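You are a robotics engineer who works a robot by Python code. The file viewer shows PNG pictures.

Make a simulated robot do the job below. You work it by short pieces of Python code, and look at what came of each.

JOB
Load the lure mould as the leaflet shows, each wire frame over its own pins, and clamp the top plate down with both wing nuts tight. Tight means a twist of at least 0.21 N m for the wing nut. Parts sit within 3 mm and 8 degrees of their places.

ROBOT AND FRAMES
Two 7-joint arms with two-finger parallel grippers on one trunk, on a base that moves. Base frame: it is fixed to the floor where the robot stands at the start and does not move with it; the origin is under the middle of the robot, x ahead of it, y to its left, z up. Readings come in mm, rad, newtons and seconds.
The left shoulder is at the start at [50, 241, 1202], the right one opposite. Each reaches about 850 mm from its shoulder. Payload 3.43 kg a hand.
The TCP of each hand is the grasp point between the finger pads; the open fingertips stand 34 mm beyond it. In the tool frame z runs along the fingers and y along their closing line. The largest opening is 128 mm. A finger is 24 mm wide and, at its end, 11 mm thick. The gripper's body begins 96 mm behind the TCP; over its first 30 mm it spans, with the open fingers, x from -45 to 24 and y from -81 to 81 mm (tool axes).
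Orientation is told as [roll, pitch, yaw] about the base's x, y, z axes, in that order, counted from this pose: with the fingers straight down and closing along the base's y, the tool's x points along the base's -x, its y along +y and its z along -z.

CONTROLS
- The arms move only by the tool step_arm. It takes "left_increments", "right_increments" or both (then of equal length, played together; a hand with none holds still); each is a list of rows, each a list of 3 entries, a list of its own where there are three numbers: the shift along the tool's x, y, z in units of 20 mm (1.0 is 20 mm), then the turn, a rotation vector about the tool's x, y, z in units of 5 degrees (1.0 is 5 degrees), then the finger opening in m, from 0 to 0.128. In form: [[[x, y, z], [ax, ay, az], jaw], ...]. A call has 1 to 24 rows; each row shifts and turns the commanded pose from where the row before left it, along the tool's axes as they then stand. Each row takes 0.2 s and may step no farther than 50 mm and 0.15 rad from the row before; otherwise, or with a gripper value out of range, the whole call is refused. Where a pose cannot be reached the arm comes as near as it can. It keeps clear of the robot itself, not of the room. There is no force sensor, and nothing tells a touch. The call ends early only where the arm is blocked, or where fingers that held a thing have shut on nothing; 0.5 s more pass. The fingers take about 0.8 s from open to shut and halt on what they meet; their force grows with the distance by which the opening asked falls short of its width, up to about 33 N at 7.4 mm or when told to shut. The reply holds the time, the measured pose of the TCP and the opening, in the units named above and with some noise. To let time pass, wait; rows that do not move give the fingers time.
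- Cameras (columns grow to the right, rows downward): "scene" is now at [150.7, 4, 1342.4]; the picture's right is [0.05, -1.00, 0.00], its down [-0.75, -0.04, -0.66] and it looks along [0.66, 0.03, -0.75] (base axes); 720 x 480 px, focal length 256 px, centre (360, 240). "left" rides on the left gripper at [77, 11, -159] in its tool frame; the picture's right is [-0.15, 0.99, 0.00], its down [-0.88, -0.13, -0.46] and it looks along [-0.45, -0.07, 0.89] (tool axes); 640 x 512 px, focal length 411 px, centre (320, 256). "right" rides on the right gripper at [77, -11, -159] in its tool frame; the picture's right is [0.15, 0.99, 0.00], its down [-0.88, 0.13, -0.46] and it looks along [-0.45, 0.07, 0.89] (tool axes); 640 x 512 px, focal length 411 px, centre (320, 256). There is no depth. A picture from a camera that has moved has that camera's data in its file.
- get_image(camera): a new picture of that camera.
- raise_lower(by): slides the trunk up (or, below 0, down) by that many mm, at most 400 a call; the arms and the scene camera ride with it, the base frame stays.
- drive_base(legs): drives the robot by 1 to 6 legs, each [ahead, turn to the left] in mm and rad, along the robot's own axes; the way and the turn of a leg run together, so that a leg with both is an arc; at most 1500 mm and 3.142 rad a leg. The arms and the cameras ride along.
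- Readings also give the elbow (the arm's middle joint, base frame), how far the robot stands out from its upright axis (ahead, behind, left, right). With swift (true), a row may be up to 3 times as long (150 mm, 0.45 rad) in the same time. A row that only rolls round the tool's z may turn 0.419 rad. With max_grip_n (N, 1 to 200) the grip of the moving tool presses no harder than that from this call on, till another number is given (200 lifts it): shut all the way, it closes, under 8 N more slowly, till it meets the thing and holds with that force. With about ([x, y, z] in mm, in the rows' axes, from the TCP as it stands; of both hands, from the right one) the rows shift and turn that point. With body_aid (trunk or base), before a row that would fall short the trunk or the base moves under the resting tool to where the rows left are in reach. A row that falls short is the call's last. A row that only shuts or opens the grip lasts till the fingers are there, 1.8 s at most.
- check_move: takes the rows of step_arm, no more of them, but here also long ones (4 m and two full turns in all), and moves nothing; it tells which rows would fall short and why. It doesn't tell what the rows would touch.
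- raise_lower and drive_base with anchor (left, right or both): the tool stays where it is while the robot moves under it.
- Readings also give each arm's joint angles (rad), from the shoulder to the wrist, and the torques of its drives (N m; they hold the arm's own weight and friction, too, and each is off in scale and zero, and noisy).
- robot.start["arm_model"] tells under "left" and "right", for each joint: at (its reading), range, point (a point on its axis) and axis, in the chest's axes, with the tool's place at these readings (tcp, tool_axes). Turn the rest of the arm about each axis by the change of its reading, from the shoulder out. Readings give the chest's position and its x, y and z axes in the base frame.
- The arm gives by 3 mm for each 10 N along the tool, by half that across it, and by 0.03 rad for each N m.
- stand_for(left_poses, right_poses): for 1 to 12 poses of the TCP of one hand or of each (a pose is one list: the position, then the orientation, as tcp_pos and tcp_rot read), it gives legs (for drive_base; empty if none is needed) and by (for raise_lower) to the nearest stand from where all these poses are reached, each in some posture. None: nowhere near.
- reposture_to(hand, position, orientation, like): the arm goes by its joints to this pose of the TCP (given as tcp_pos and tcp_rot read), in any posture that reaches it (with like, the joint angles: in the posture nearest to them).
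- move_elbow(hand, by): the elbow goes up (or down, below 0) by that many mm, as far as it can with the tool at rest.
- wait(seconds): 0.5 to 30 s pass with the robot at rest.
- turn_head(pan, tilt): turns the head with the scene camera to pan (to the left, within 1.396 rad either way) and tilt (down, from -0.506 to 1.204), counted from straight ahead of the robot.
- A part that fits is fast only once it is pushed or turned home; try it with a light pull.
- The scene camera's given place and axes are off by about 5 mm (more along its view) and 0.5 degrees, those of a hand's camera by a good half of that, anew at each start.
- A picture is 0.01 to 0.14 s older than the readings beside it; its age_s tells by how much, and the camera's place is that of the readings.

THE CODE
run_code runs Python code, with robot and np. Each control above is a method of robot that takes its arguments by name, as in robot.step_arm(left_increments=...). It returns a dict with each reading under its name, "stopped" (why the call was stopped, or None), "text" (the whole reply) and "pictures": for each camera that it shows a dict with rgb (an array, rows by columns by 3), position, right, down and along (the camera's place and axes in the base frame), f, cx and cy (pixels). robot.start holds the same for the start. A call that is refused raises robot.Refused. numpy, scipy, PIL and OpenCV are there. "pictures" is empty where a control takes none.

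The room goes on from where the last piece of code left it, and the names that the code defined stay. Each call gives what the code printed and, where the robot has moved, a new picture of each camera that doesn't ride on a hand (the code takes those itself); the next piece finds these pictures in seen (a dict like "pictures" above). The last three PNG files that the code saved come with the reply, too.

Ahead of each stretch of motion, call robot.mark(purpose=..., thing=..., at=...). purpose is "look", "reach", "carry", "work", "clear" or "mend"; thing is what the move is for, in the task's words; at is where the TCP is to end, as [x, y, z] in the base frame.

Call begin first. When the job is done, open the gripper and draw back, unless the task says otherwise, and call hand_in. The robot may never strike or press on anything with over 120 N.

Request:
begin()

```text
The code runs in /workdir/runs/start0.
clock: 0.0
left_tcp_pos: [426.3, 108.3, 1095.4]
left_tcp_rot: [-0.001, -0.002, 0.0]
left_opening: 128.1
left_joint angles: [1.826, 0.534, -1.477, 1.758, -1.311, 1.747, -1.885]
left_joint torques: [12.91, -1.79, 5.96, -2.02, -0.03, 0.01, -0.01]
left_elbow: [317.1, 382.8, 1272.6]
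right_tcp_pos: [385.0, -212.6, 1089.0]
right_tcp_rot: [0.001, -0.001, 0.0]
right_opening: 127.9
right_joint angles: [1.621, 0.874, -1.211, 2.021, -1.358, 1.913, -1.951]
right_joint torques: [8.74, -0.01, 6.51, -1.33, 0.03, -0.06, 0.15]
right_elbow: [264.5, -469.2, 1220.6]
trunk travel left (down, up): [-373.0, 28.0]
robot x, y, heading: [1.2, -1.2, -0.003]
stands out: [472.0, 280.0, 442.0, 534.0]
chest position: [-0.4, 0.1, 1202.2]
chest axes: [[1.0, 0.0, 0.0], [0.0, 1.0, 0.0], [0.0, 0.0, 1.0]]
head pan, tilt: [0.049, 0.845]
at 0 s; pictures: scene
```

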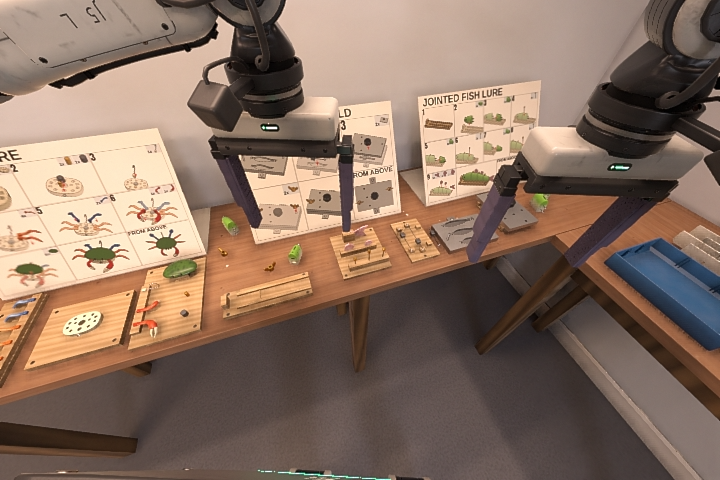

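```python
from PIL import Image
import json
def save(p,name,scale=1,box=None):
    im=Image.fromarray(p['rgb'])
    if box: im=im.crop(box)
    if scale!=1: im=im.resize((int(im.width*scale),int(im.height*scale)),Image.LANCZOS)
    im.save(name)
print(robot.start.keys())
print(robot.start['arm_model'])
P={}
for c in ['scene','left','right']:
    r=robot.get_image(camera=c)
    P[c]=r['pictures'][c]
    print({k:v for k,v in P[c].items() if k!='rgb'})
print(r['text'])
save(P['scene'],'s.png',3,(200,70,600,330))
save(P['left'],'l.png',2);save(P['right'],'r.png',2)
```

```text
dict_keys(['stopped', 'text', 'clock', 'left_tcp_pos', 'left_tcp_rot', 'left_opening', 'left_joint angles', 'left_joint torques', 'left_elbow', 'right_tcp_pos', 'right_tcp_rot', 'right_opening', 'right_joint angles', 'right_joint torques', 'right_elbow', 'trunk travel left (down, up)', 'robot x, y, heading', 'stands out', 'chest position', 'chest axes', 'head pan, tilt', 'pictures', 'arm_model'])
{'left': {'at': [1.82509, 0.53459, -1.47568, 1.75755, -1.31144, 1.74638, -1.88478], 'range': [[-1.15192, 2.96706], [-0.40143, 2.56563], [-2.56563, 2.56563], [0.03491, 2.51327], [-2.86234, 2.86234], [-2.00713, 2.00713], [-3.00197, 3.00197]], 'point': [[50.0, 176.8, 0.0], [50.0, 241.2, 0.0], [127.5, 288.5, 20.1], [317.5, 381.9, 71.5], [364.8, 298.9, 93.4], [426.9, 107.9, 129.2], [427.0, 107.9, 74.2]], 'axis': [[0.0, -1.0, 0.0], [-0.2515, 0.0, 0.9678], [-0.8328, -0.5095, -0.2164], [0.2972, -0.0817, -0.9513], [-0.3043, 0.9363, -0.1754], [0.951, 0.3092, 0.001], [-0.0011, 0.0004, 1.0]], 'slides': [False, False, False, False, False, False, False], 'tcp': [427.2, 107.8, -106.8], 'tool_axes': [[-1.0, -0.0004, -0.0011], [-0.0004, 1.0, -0.0004], [0.0011, -0.0004, -1.0]]}, 'right': {'at': [1.62211, 0.87389, -1.21039, 2.02057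, -1.35822, 1.9134, -1.95198], 'range': [[-1.15192, 2.96706], [-0.40143, 2.56563], [-2.56563, 2.56563], [0.03491, 2.51327], [-2.86234, 2.86234], [-2.00713, 2.00713], [-3.00197, 3.00197]], 'point': [[50.0, -176.7, 0.0], [50.0, -241.1, 0.0], [109.6, -312.5, 3.1], [262.7, -466.8, 18.0], [314.0, -391.5, 54.2], [385.4, -213.1, 122.8], [385.4, -213.1, 67.8]], 'axis': [[0.0, -1.0, 0.0], [0.0514, 0.0, -0.9987], [0.6411, -0.7668, 0.033], [-0.3181, -0.2263, 0.9206], [0.3504, 0.8743, 0.336], [-0.9282, 0.372, -0.0001], [0.0001, 0.0, -1.0]], 'slides': [False, False, False, False, False, False, False], 'tcp': [385.4, -213.1, -113.2], 'tool_axes': [[-1.0, 0.0, -0.0001], [0.0, 1.0, 0.0], [0.0001, 0.0, -1.0]]}}
{'position': array([ 150.7,    4. , 1342.4]), 'right': array([ 0.0491, -0.9988,  0.    ]), 'down': array([-0.7464, -0.0367, -0.6645]), 'along': array([ 0.6637,  0.0326, -0.7473]), 'f': 255.5, 'cx': 360.0, 'cy': 240.0, 'age_s': 0.03}
{'position': array([ 351.3,  119.8, 1253. ]), 'right': array([ 0.1472,  0.9891, -0.001 ]), 'down': array([ 0.8795, -0.1304,  0.4578]), 'along': array([ 0.4527, -0.0683, -0.8891]), 'f': 411.0, 'cx': 320.0, 'cy': 256.0, 'age_s': 0.027}
{'position': array([ 308.3, -225.4, 1249.7]), 'right': array([-1.450e-01,  9.894e-01,  1.000e-04]), 'down': array([0.8809, 0.129 , 0.4553]), 'along': array([ 0.4505,  0.0661, -0.8903]), 'f': 411.0, 'cx': 320.0, 'cy': 256.0, 'age_s': 0.015}
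taken
at 0 s; pictures: s.png, l.png, r.png
```

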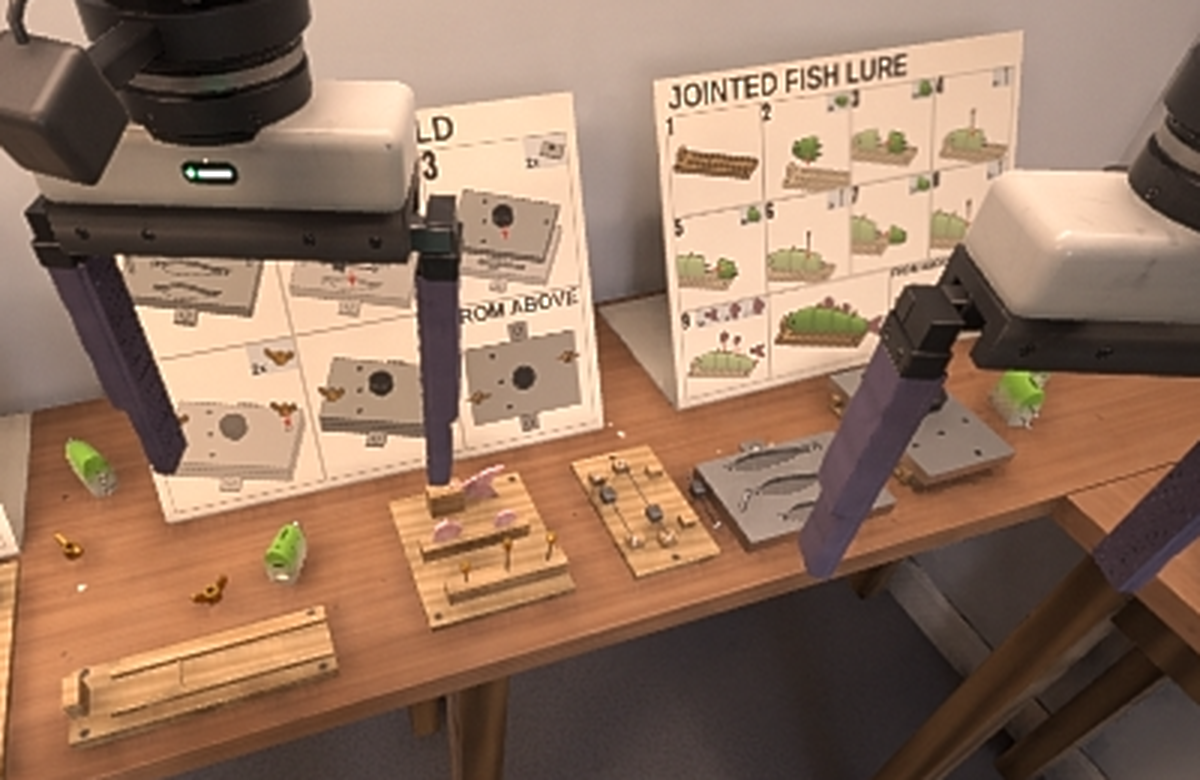

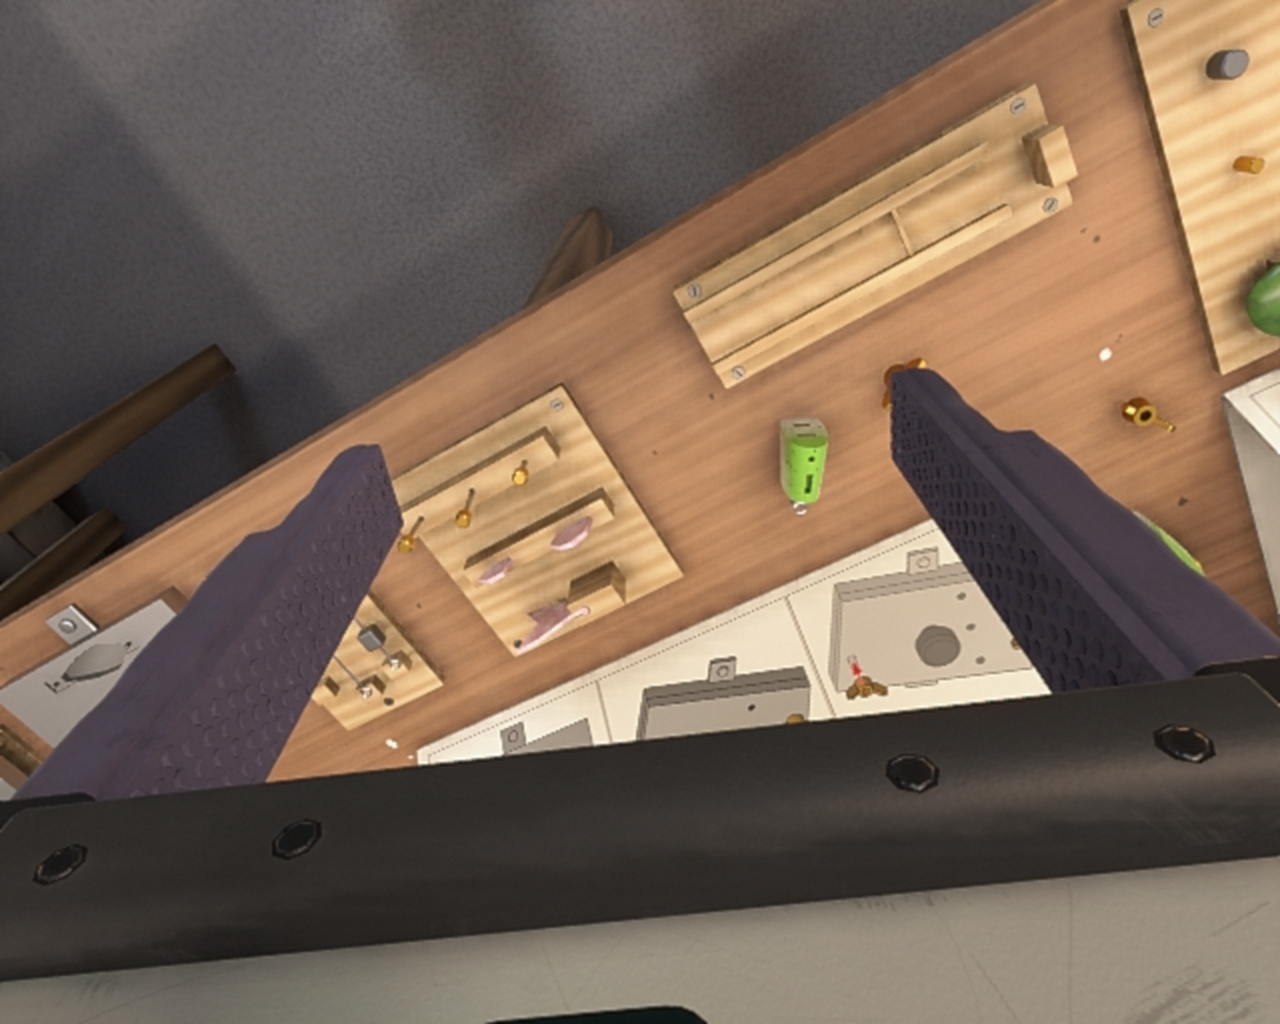

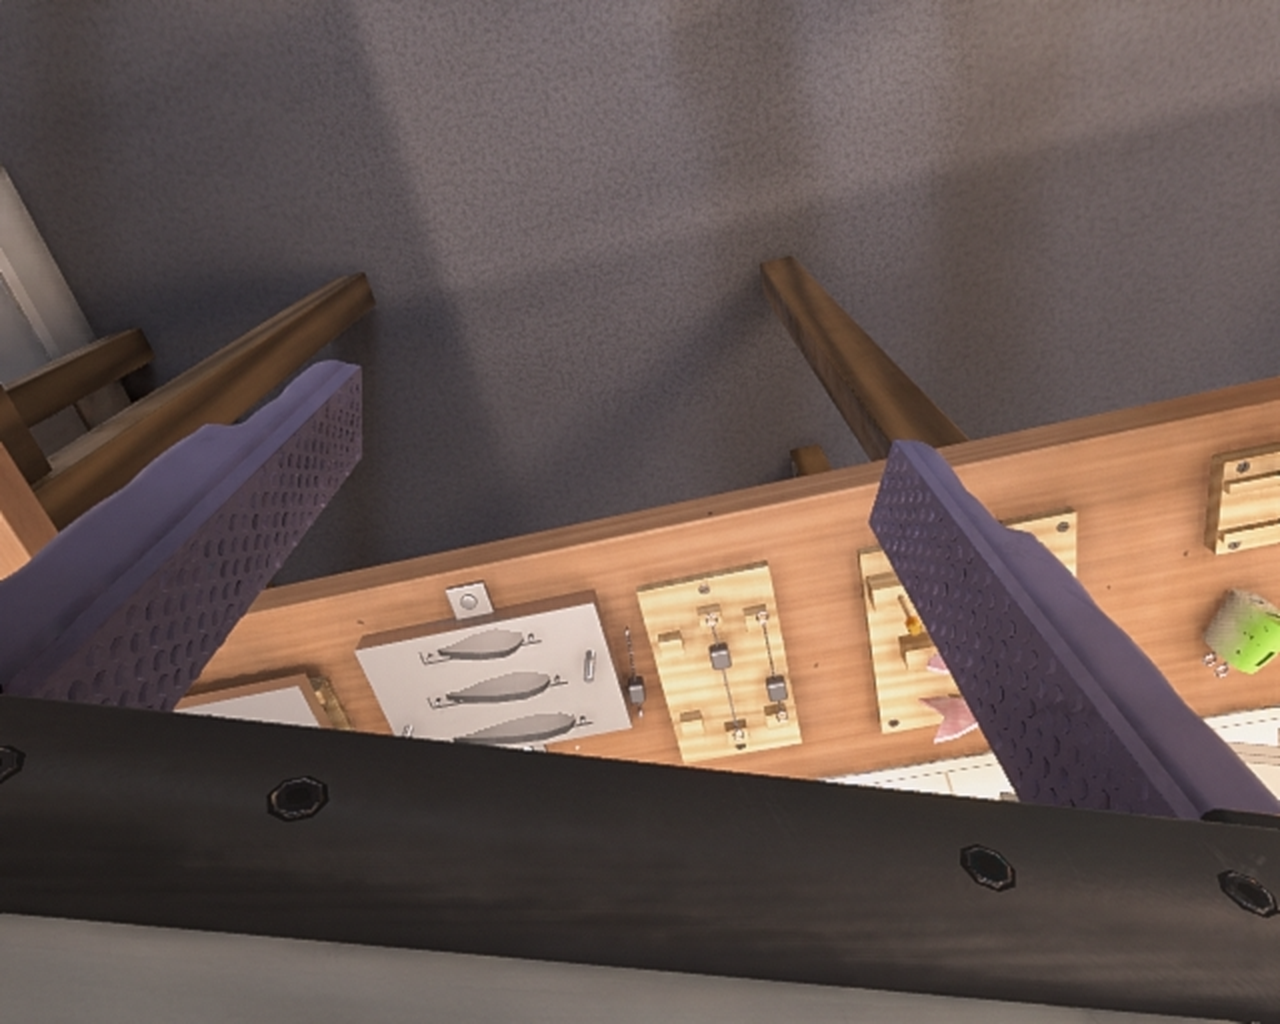

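```python
import cv2
from scipy.spatial.transform import Rotation as Ro
def ray(p,u,v):
    d=np.array(p['along'])+np.array(p['right'])*(u-p['cx'])/p['f']+np.array(p['down'])*(v-p['cy'])/p['f']
    return np.array(p['position'],float),d/np.linalg.norm(d)
def onz(p,u,v,z):
    o,d=ray(p,u,v); return o+d*(z-o[2])/d[2]
def proj(p,X):
    d=np.array(X,float)-p['position']; z=d@p['along']
    return np.array([p['cx']+p['f']*(d@p['right'])/z,p['cy']+p['f']*(d@p['down'])/z]).T
def tri(obs):
    A=np.zeros((3,3));b=np.zeros(3)
    for p,u,v in obs:
        o,d=ray(p,u,v);M=np.eye(3)-np.outer(d,d);A+=M;b+=M@o
    X=np.linalg.solve(A,b)
    return X,[np.round(proj(p,X)-[u,v],1) for p,u,v in obs]
from PIL import ImageDraw
def zoom(p,box,name,s=8,rot=False,grid=10,marks=None):
    # pixel coordinates: centre of pixel i is i+0.5 (edge convention)
    x0,y0,x1,y1=box
    im=Image.fromarray(p['rgb'] if isinstance(p,dict) else p).crop(box).resize(((x1-x0)*s,(y1-y0)*s),Image.BICUBIC)
    d=ImageDraw.Draw(im)
    if grid:
        for x in range((x0//grid+1)*grid,x1,grid):
            d.line([((x-x0)*s,0),((x-x0)*s,8)],fill=(0,255,255)); d.text(((x-x0)*s+2,8),str(x),fill=(0,255,255))
        for y in range((y0//grid+1)*grid,y1,grid):
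            d.line([(0,(y-y0)*s),(8,(y-y0)*s)],fill=(0,255,255)); d.text((10,(y-y0)*s-5),str(y),fill=(0,255,255))
    if marks is not None:
        for m in marks:
            a,b=(m[0]-x0)*s,(m[1]-y0)*s
            d.line([(a-5,b),(a+5,b)],fill=(255,0,0));d.line([(a,b-5),(a,b+5)],fill=(255,0,0))
    if rot: im=im.rotate(180)
    im.save(name)
def multi(c,n=6):
    ps=[robot.get_image(camera=c)['pictures'][c] for i in range(n)]
    p=dict(ps[-1]); p['rgb']=np.mean([q['rgb'].astype(float) for q in ps],0).round().astype(np.uint8)
    for k in ['position','right','down','along']: p[k]=np.mean([q[k] for q in ps],0)
    return p
P0={c:multi(c) for c in ['scene','left','right']}
zoom(P0['scene'],(380,180,550,280),'s.png',8)
zoom(P0['right'],(170,270,420,400),'r.png',6)
zoom(P0['scene'],(230,90,410,250),'l.png',7)
print(robot.get_image(camera='scene')['clock'])
```

```text
Traceback (most recent call last):
  File "code2", line 44, in <module>
    print(robot.get_image(camera='scene')['clock'])
          ~~~~~~~~~~~~~~~~~~~~~~~~~~~~~~~^^^^^^^^^
KeyError: 'clock'
at 0 s; pictures: s.png, r.png, l.png
```

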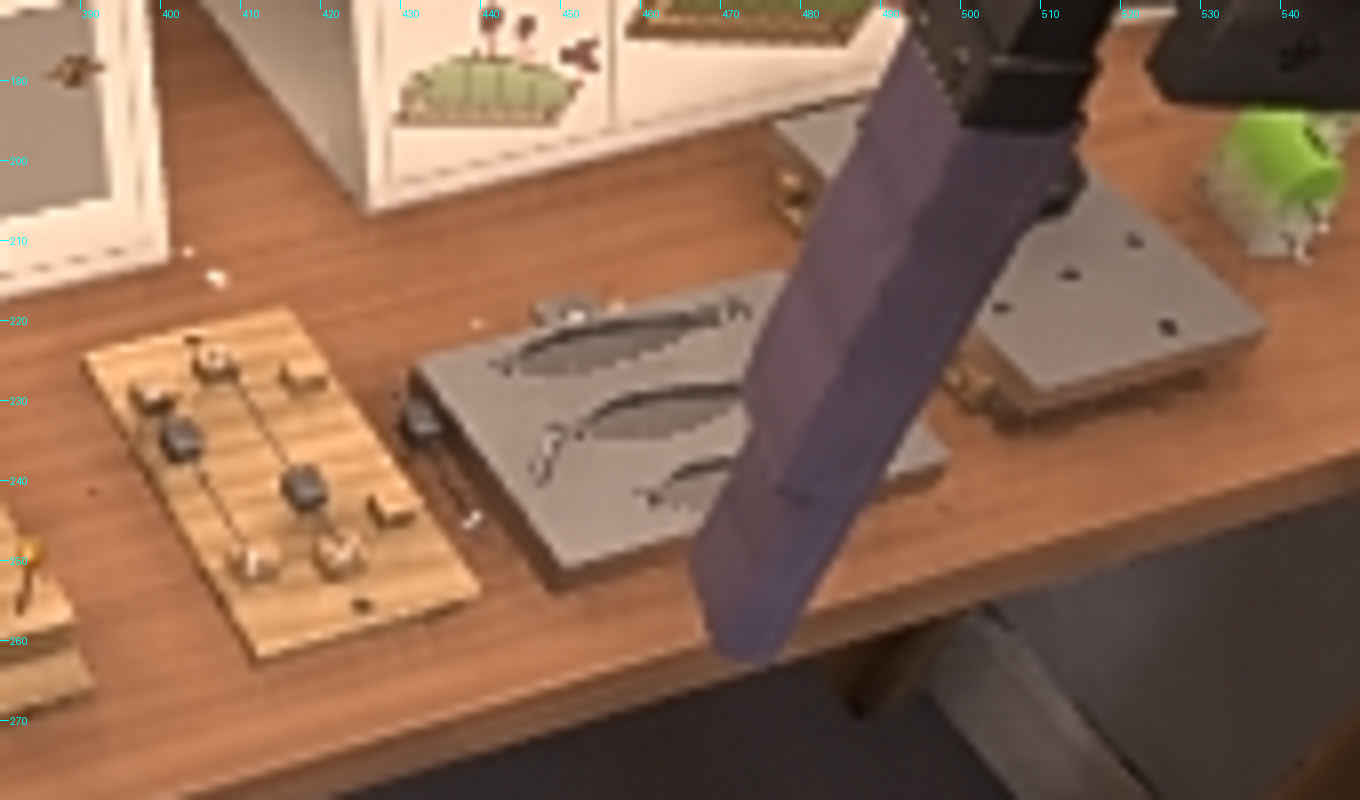

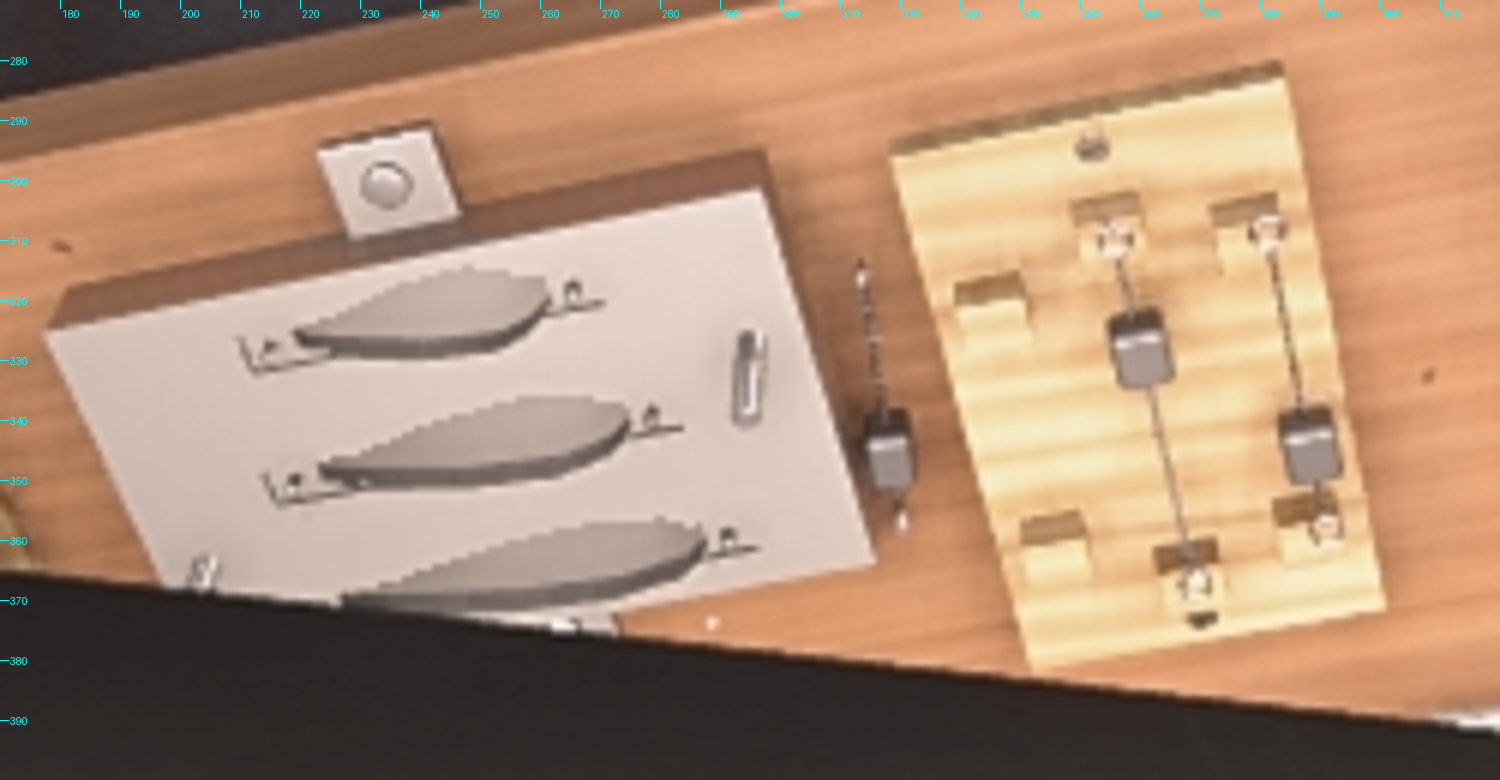

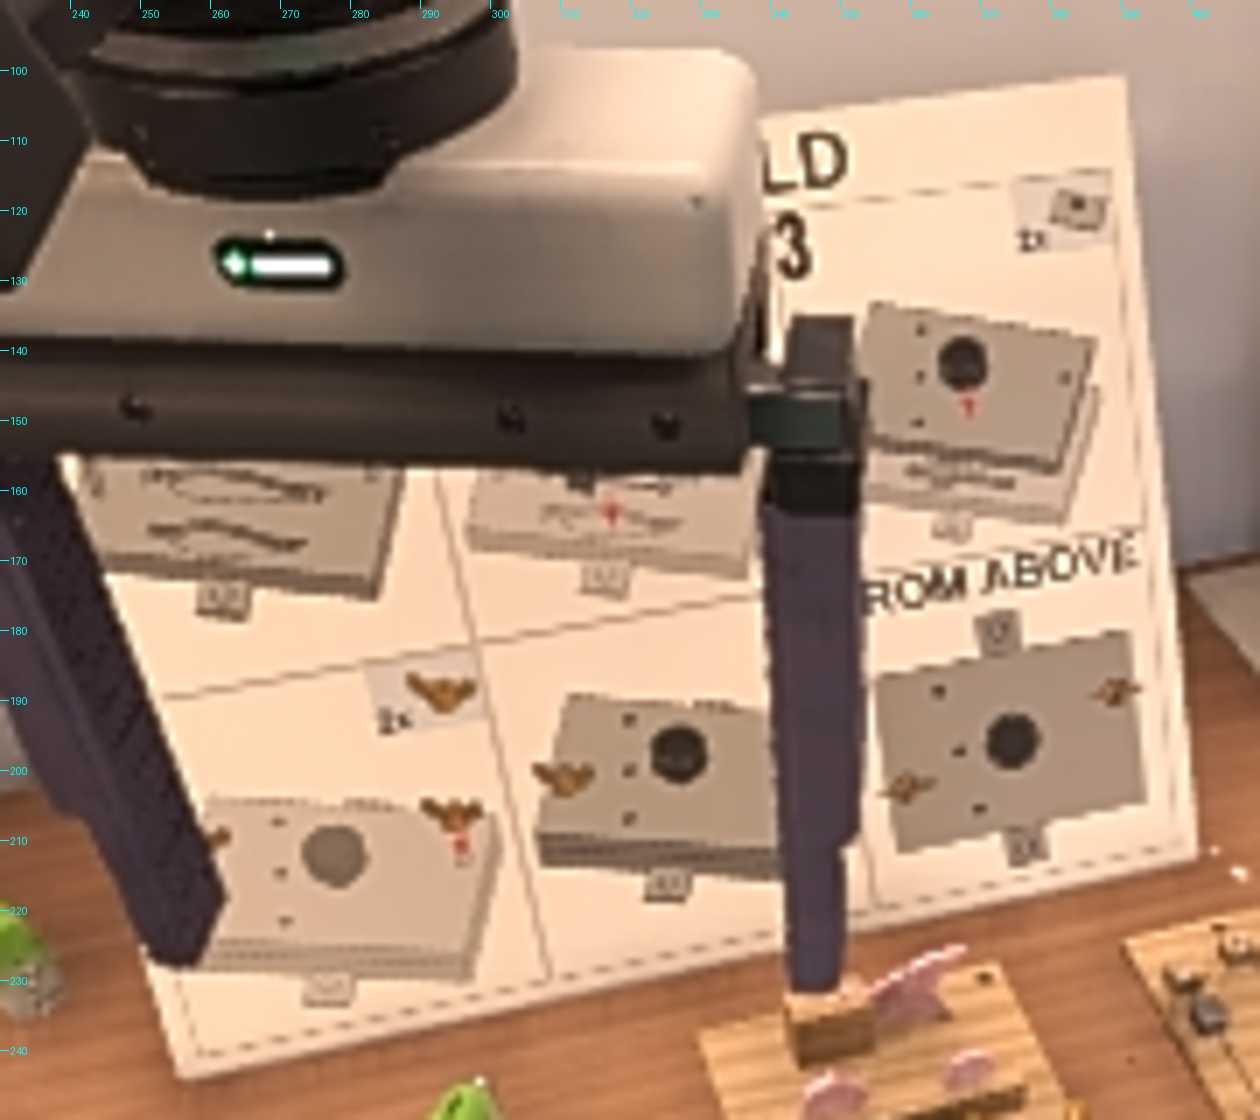

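```python
S,Rr,L=P0['scene'],P0['right'],P0['left']
for a,b in [((297,301.5),(450.3,251)),((177.5,325.3),(498.5,237)),((316,364),(431.3,225)),((384,283.5),(411.5,262)),((318,296),(440,254)),((401,371.5),(390,224.5)),((341.5,381.5),(415.5,218.5))]:
    print(tri([(Rr,*a),(S,*b)]))
print(tri([(L,1140/2,412/2),(S,224,253)]))
print(tri([(L,903/2,380/2),(S,270,268)]))
print(tri([(L,558/2,405/2),(S,200+437/3,70+617/3),(Rr,1063/2,526/2)]))
```

```text
(array([ 591.4602816 , -213.23505904,  818.46262385]), [array([-0.3, -1.6]), array([-0.2, -0.8])])
(array([ 660.10745891, -364.81769265,  806.07413665]), [array([-0.2, -1.4]), array([-0.2, -0.6])])
(array([ 685.52634402, -175.7927017 ,  820.60092074]), [array([-0.2, -1.9]), array([-0.1, -0.9])])
(array([ 555.19987109, -109.28435263,  810.72535525]), [array([-0.3, -1.2]), array([-0.2, -0.6])])
(array([ 585.87491393, -187.50647196,  809.98741685]), [array([-0.2, -1. ]), array([-0.2, -0.5])])
(array([686.3843551 , -57.18041764, 815.73136071]), [array([-0.2, -1.7]), array([-0.1, -0.8])])
(array([ 718.68500227, -134.80573311,  813.05696459]), [array([-0.2, -1.8]), array([-0.1, -0.8])])
(array([546.12238022, 370.48706393, 827.93541274]), [array([ 3.6, -1.2]), array([ 1.6, -0.1])])
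(array([510.43165168, 242.8562867 , 821.85113627]), [array([ 2.4, -1.6]), array([ 1.2, -0.4])])
(array([496.74269473,  53.75157033, 823.1295934 ]), [array([ 1.5, -1.2]), array([ 0.8, -0.6]), array([ 0.2, -0.4])])
at 0 s; pictures: none, as the robot has not moved
```

```python
zoom(L,(420,150,620,290),'l.png',7)
zoom(S,(200,205,320,290),'s.png',12)
zoom(S,(0,0,720,480),'r.png',2,grid=50)
th=np.radians(21.5); nn=np.array([np.cos(th),np.sin(th),0]); tt=np.array([-np.sin(th),np.cos(th),0])
def nt(X): return np.round([X@nn,X@tt,X[2]],1)
for nm,(u,v,z) in dict(edge1=(0,397,805),edge2=(360,291,805),edge3=(553,235,805),t2=(719,376,805),leg=(359,371,0),leg2=(480,352,0),leg3=(136,445,0),leg4=(538,330,0),leafL=(255,244,805),leafR=(401,212,805),leaf2=(426,206,805),plate=(509,228.5,830),plate2=(538,220.5,830),plate3=(477,196,830),green=(540,210,805),body=(200,474,1200)).items():
    X=onz(S,u,v,z);print(nm,X.round(),nt(X))
```

```text
edge1 [214. 663. 805.] [442.  538.6 805. ]
edge2 [465.  19. 805.] [ 439.8 -152.4  805. ]
edge3 [ 674. -524.  805.] [ 435.4 -734.5  805. ]
t2 [ 314. -675.  805.] [  45.3 -742.9  805. ]
leg [497.  26.   0.] [ 472.  -158.2    0. ]
leg2 [ 615. -581.    0.] [ 359.7 -766.1    0. ]
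leg3 [174. 925.   0.] [500.6 797.3   0. ]
leg4 [ 746. -921.    0.] [  356.3 -1130.1     0. ]
leafL [599. 318. 805.] [673.6  76.2 805. ]
leafR [751. -95. 805.] [ 664.1 -363.2  805. ]
leaf2 [ 783. -176.  805.] [ 664.4 -450.7  805. ]
plate [ 669. -388.  830.] [ 480.6 -605.9  830. ]
plate2 [ 706. -482.  830.] [ 480.3 -707.   830. ]
plate3 [ 810. -335.  830.] [ 631.2 -608.5  830. ]
green [ 782. -531.  805.] [ 532.6 -780.9  805. ]
body [ 145.   70. 1200.] [ 160.8   11.5 1200. ]
at 0 s; pictures: l.png, s.png, r.png
```

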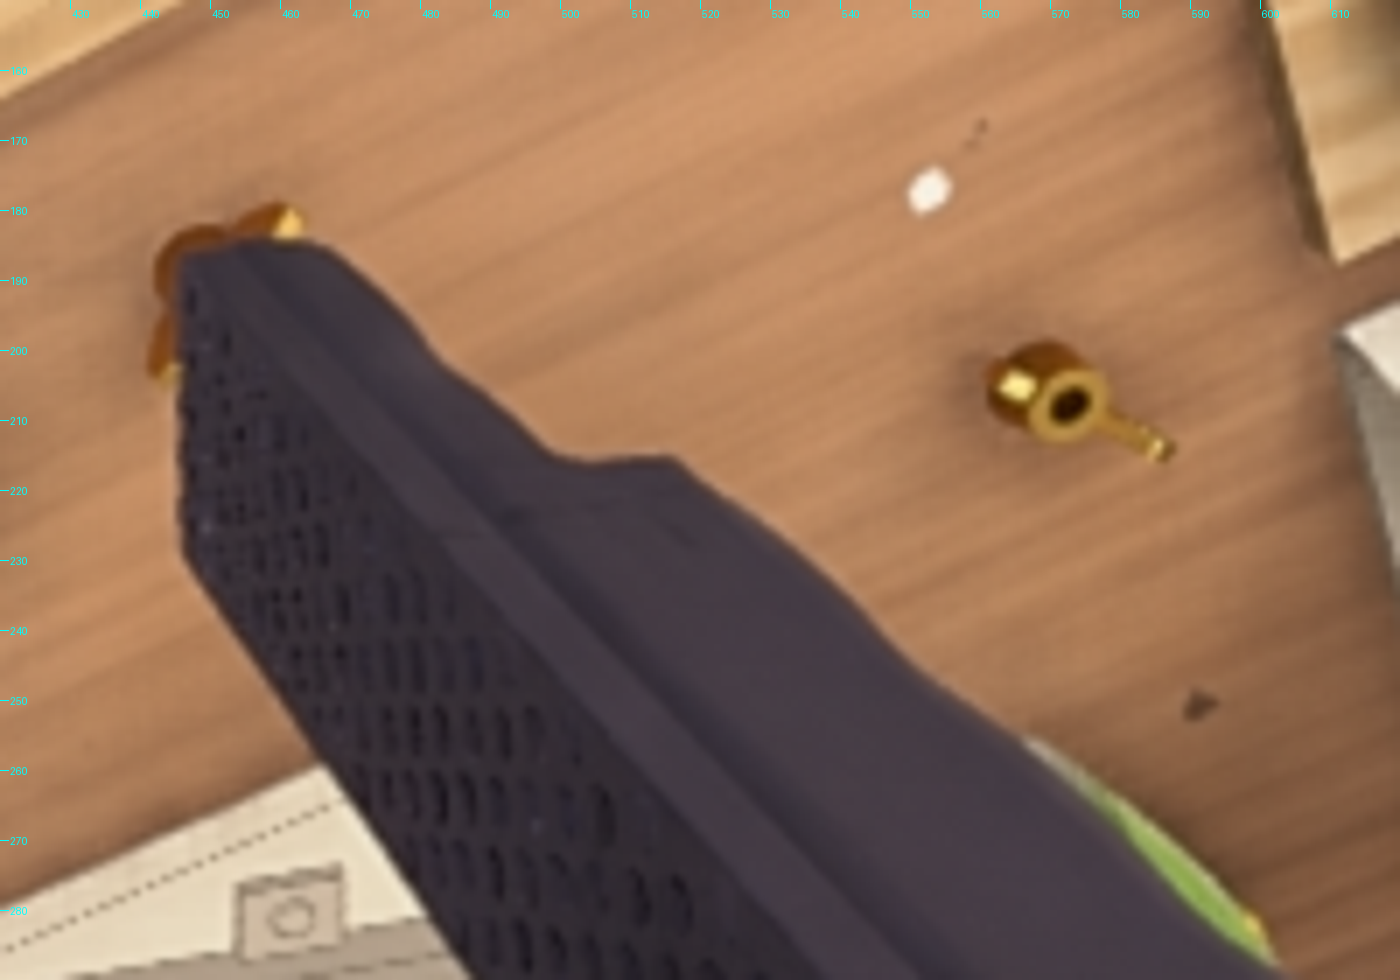

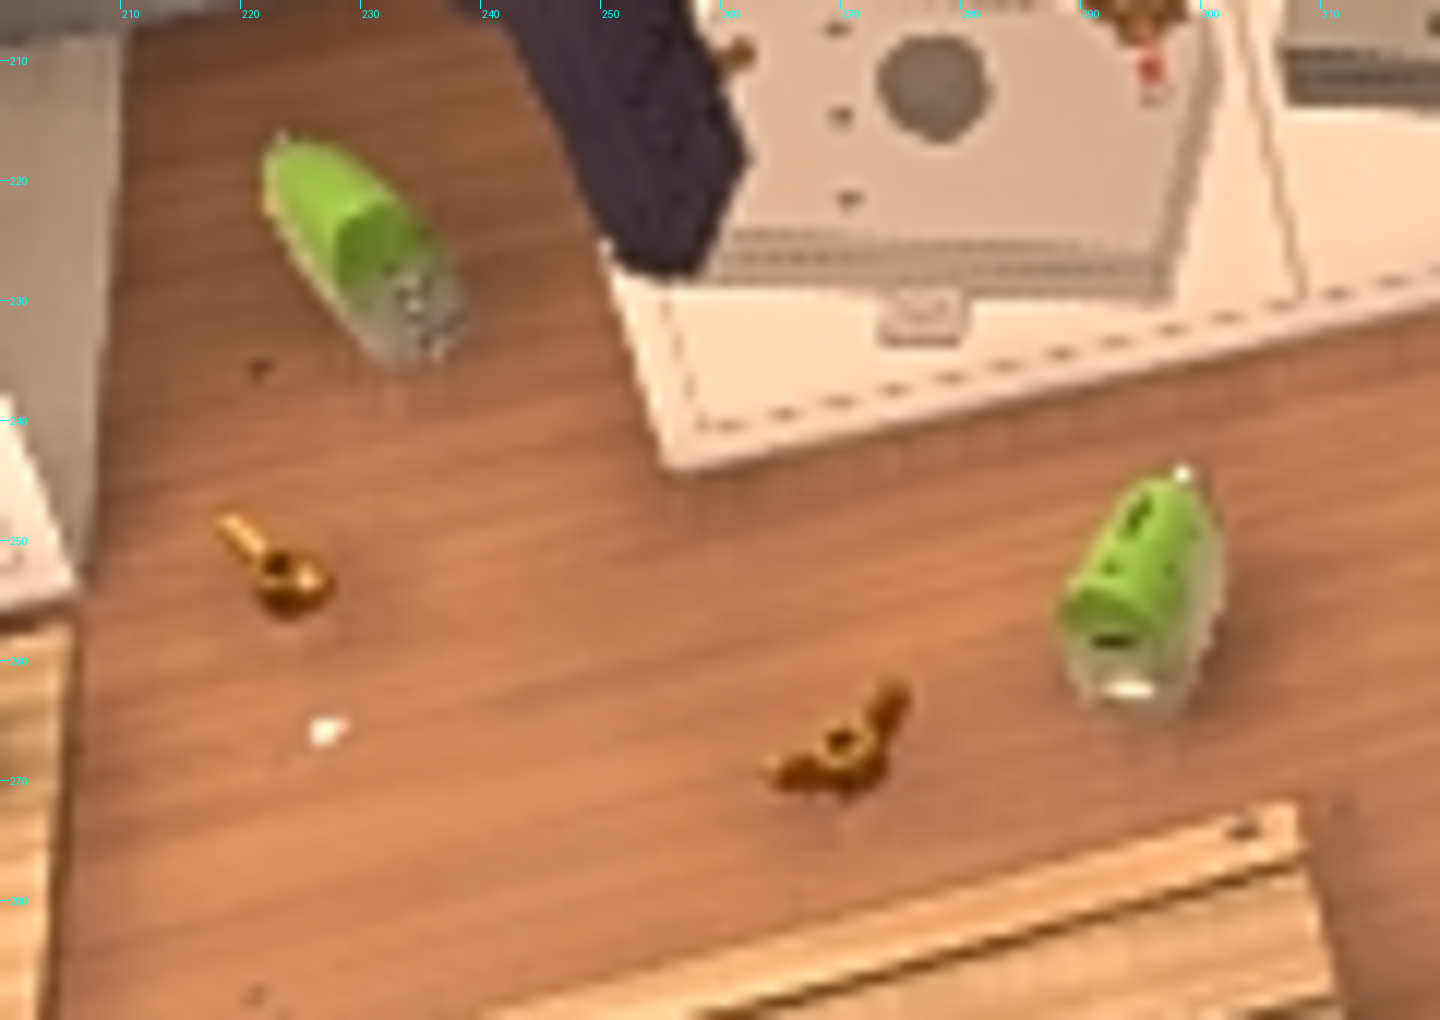

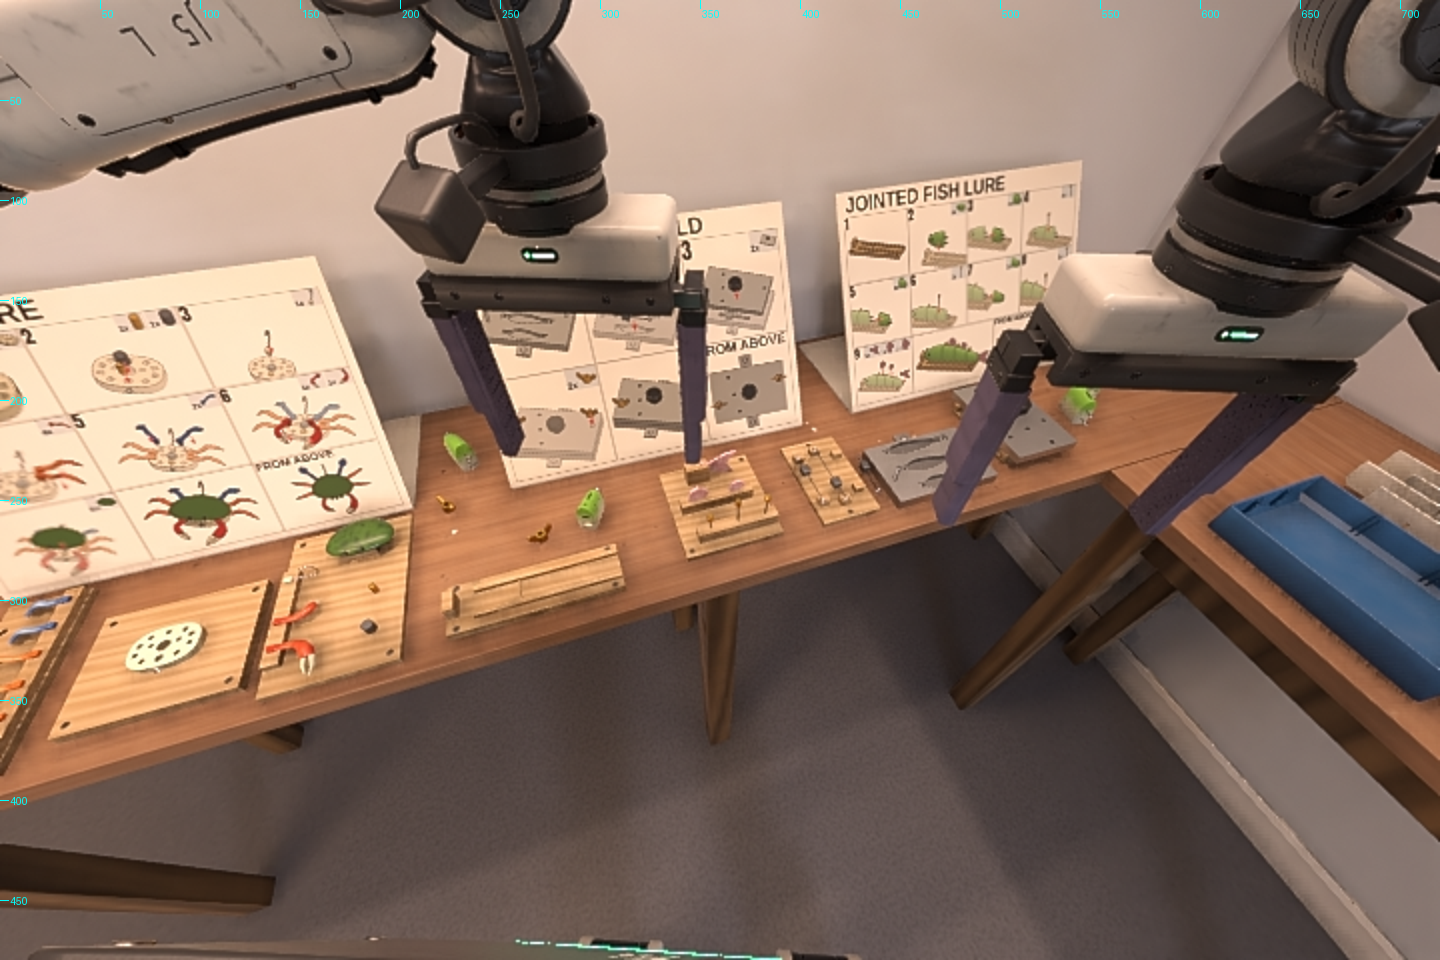

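```python
robot.mark(purpose="look",thing="floor on the way to the lure mould",at=[385,-213,1089])
r=robot.turn_head(pan=-0.8,tilt=0.95)
print(r['text'])
```

```text
clock: 1.6
left_tcp_pos: [426.3, 108.3, 1095.4]
left_tcp_rot: [-0.001, -0.002, 0.0]
left_opening: 128.1
left_joint angles: [1.826, 0.534, -1.477, 1.758, -1.311, 1.747, -1.885]
left_joint torques: [12.89, -1.79, 6.05, -1.9, -0.03, 0.04, 0.0]
left_elbow: [317.1, 382.8, 1272.6]
right_tcp_pos: [385.0, -212.5, 1089.0]
right_tcp_rot: [0.001, -0.001, 0.0]
right_opening: 127.9
right_joint angles: [1.621, 0.874, -1.211, 2.021, -1.358, 1.913, -1.951]
right_joint torques: [8.95, -0.05, 6.45, -1.76, 0.04, 0.04, 0.16]
right_elbow: [264.5, -469.2, 1220.6]
trunk travel left (down, up): [-373.0, 28.0]
robot x, y, heading: [1.2, -1.2, -0.003]
stands out: [472.0, 280.0, 442.0, 534.0]
chest position: [-0.4, 0.1, 1202.2]
chest axes: [[1.0, 0.0, 0.0], [0.0, 1.0, 0.0], [0.0, 0.0, 1.0]]
head pan, tilt: [-0.799, 0.948]
at 2 s; pictures: scene
```

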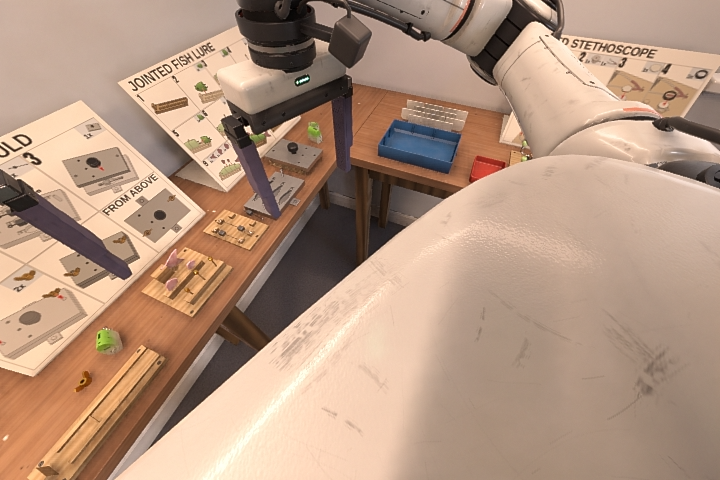

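```python
S1=multi('scene')
print({k:v for k,v in S1.items() if k!='rgb'})
zoom(S1,(190,115,350,260),'s.png',8)
print([nt(tri(o)[0]) for o in ([(S1,81,100),(S,391,100.5)],[(S1,118,82),(S,418.5,96.5)],[(S1,206,213),(S,401,212.5)])])
def NT(n,t,z): return nn*n+tt*t+np.array([0,0,z])
lp=[list(NT(643,145,850))+[0,0,0.5],list(NT(555,-570,870))+[0,0,1.9],list(NT(550,-350,850))+[0,0,0.4]]
rp=[list(NT(555,-657,870))+[0,0,0.4],list(NT(525,-500,870))+[0,0,-1.2]]
print(robot.stand_for(left_poses=lp,right_poses=rp)['text'])
def simlegs(legs,x=0,y=0,h=0):
    for s,a in legs:
        for i in range(100):
            h+=a/200;x+=s/100*np.cos(h);y+=s/100*np.sin(h);h+=a/200
        print(round(x),round(y),round(h,2),nt(np.array([x,y,0])))
simlegs([[60,-1.1],[270,0],[60,1.05]])
```

```text
{'position': array([ 122.2,  -53.6, 1334.3]), 'right': array([-0.717 , -0.6971,  0.    ]), 'down': array([-0.5664,  0.5826, -0.583 ]), 'along': array([ 0.4064, -0.418 , -0.8125]), 'f': 255.5, 'cx': 360.0, 'cy': 240.0, 'age_s': 0.028}
[array([ 783.7, -353.2, 1090.9]), array([ 799.1, -441. , 1086.2]), array([ 652.7, -357.5,  816.9])]
legs: [[0.0, -0.785], [424.3, 0.0], [0.0, 0.785]]
by: 0.0
49 -30 -1.1 [ 34.3 -45.5   0. ]
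171 -270 -1.1 [  60.1 -314.3    0. ]
219 -302 -0.05 [  93.4 -360.9    0. ]
at 2 s; pictures: scene, s.png
```

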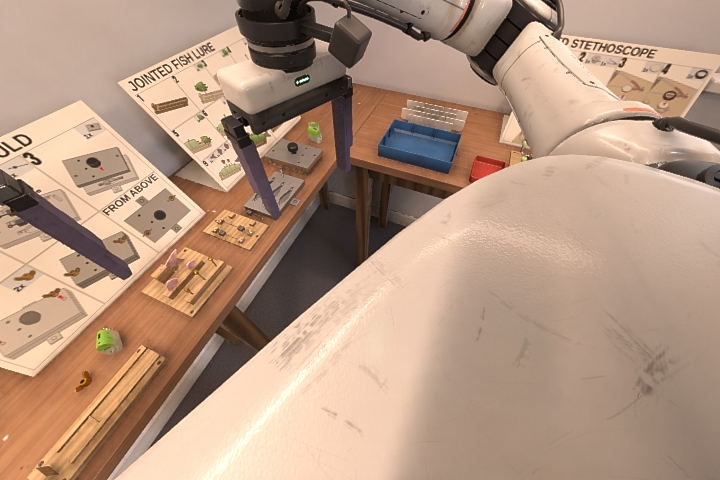

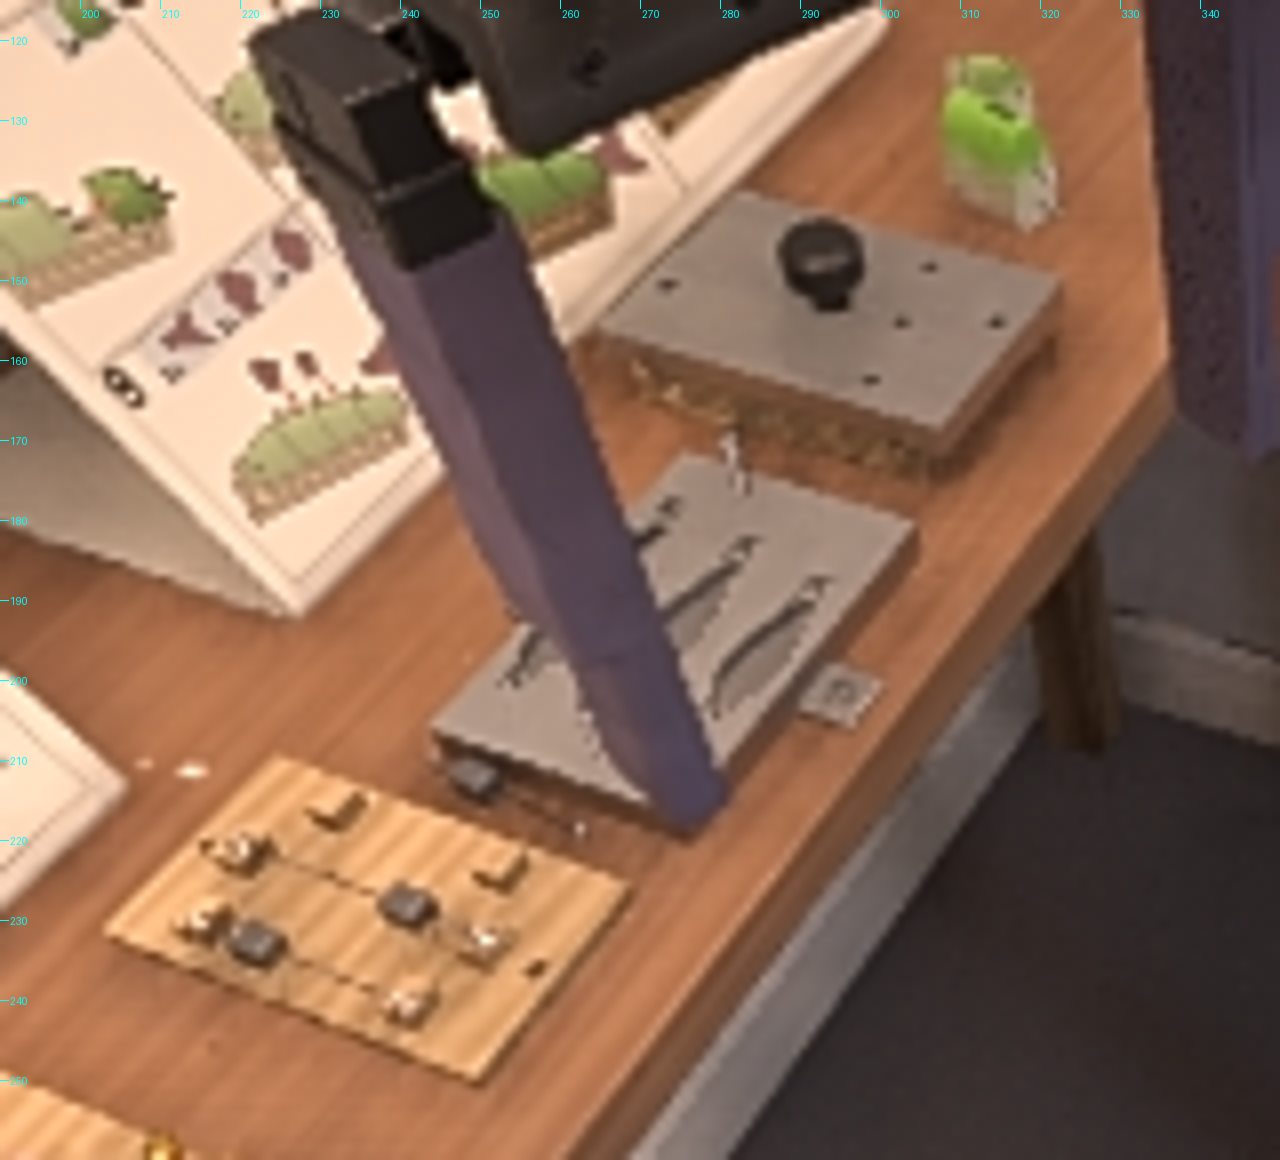

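```python
legs=[[60,-1.0],[290,0],[60,1.0]]
simlegs(legs)
robot.mark(purpose="reach",thing="wire frames and lure mould",at=[684,-191,1095])
r=robot.drive_base(legs=legs)
print(r['stopped'])
r=robot.turn_head(pan=0.1,tilt=0.85)
print(r['text'])
```

```text
50 -28 -1.0 [ 36.9 -44.2   0. ]
207 -272 -1.0 [  93.2 -328.6    0. ]
258 -299 0.0 [ 130.1 -372.8    0. ]
None
clock: 10.2
left_tcp_pos: [685.0, -190.4, 1094.6]
left_tcp_rot: [0.0, -0.001, -0.011]
left_opening: 128.1
left_joint angles: [1.824, 0.534, -1.475, 1.758, -1.312, 1.747, -1.883]
left_joint torques: [12.86, -1.57, 6.02, -1.99, -0.03, 0.02, -0.01]
left_elbow: [577.5, 84.8, 1271.2]
right_tcp_pos: [640.3, -510.9, 1088.6]
right_tcp_rot: [-0.001, 0.002, -0.01]
right_opening: 127.9
right_joint angles: [1.621, 0.873, -1.21, 2.019, -1.358, 1.915, -1.951]
right_joint torques: [8.84, -0.09, 6.17, -1.44, 0.02, 0.03, 0.17]
right_elbow: [514.2, -764.5, 1221.5]
trunk travel left (down, up): [-373.0, 28.0]
robot x, y, heading: [254.4, -294.4, -0.01]
stands out: [472.0, 280.0, 442.0, 534.0]
chest position: [256.2, -293.7, 1202.3]
chest axes: [[0.9999, -0.0108, 0.0], [0.0108, 0.9999, 0.0], [0.0, 0.0, 1.0]]
head pan, tilt: [0.099, 0.852]
at 10 s; pictures: scene
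```

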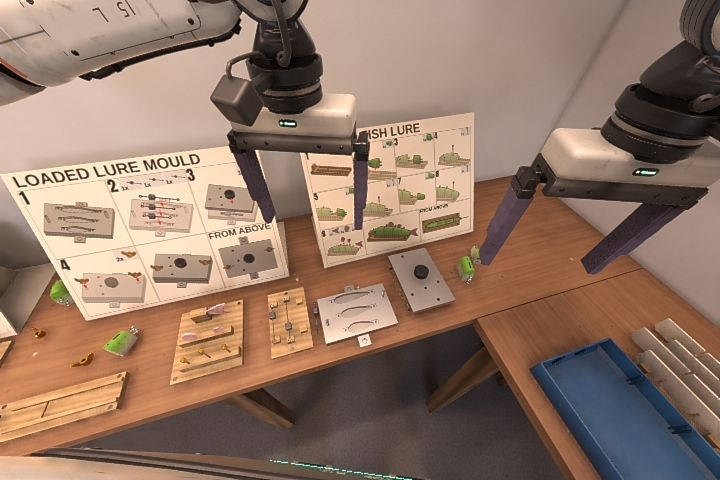

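```python
P2={c:multi(c,8) for c in ['scene','left','right']}
zoom(P2['scene'],(20,150,290,320),'s.png',6,grid=0)
save(P2['left'],'l.png',2);save(P2['right'],'r.png',2)
```

```text
at 10 s; pictures: s.png, l.png, r.png
```

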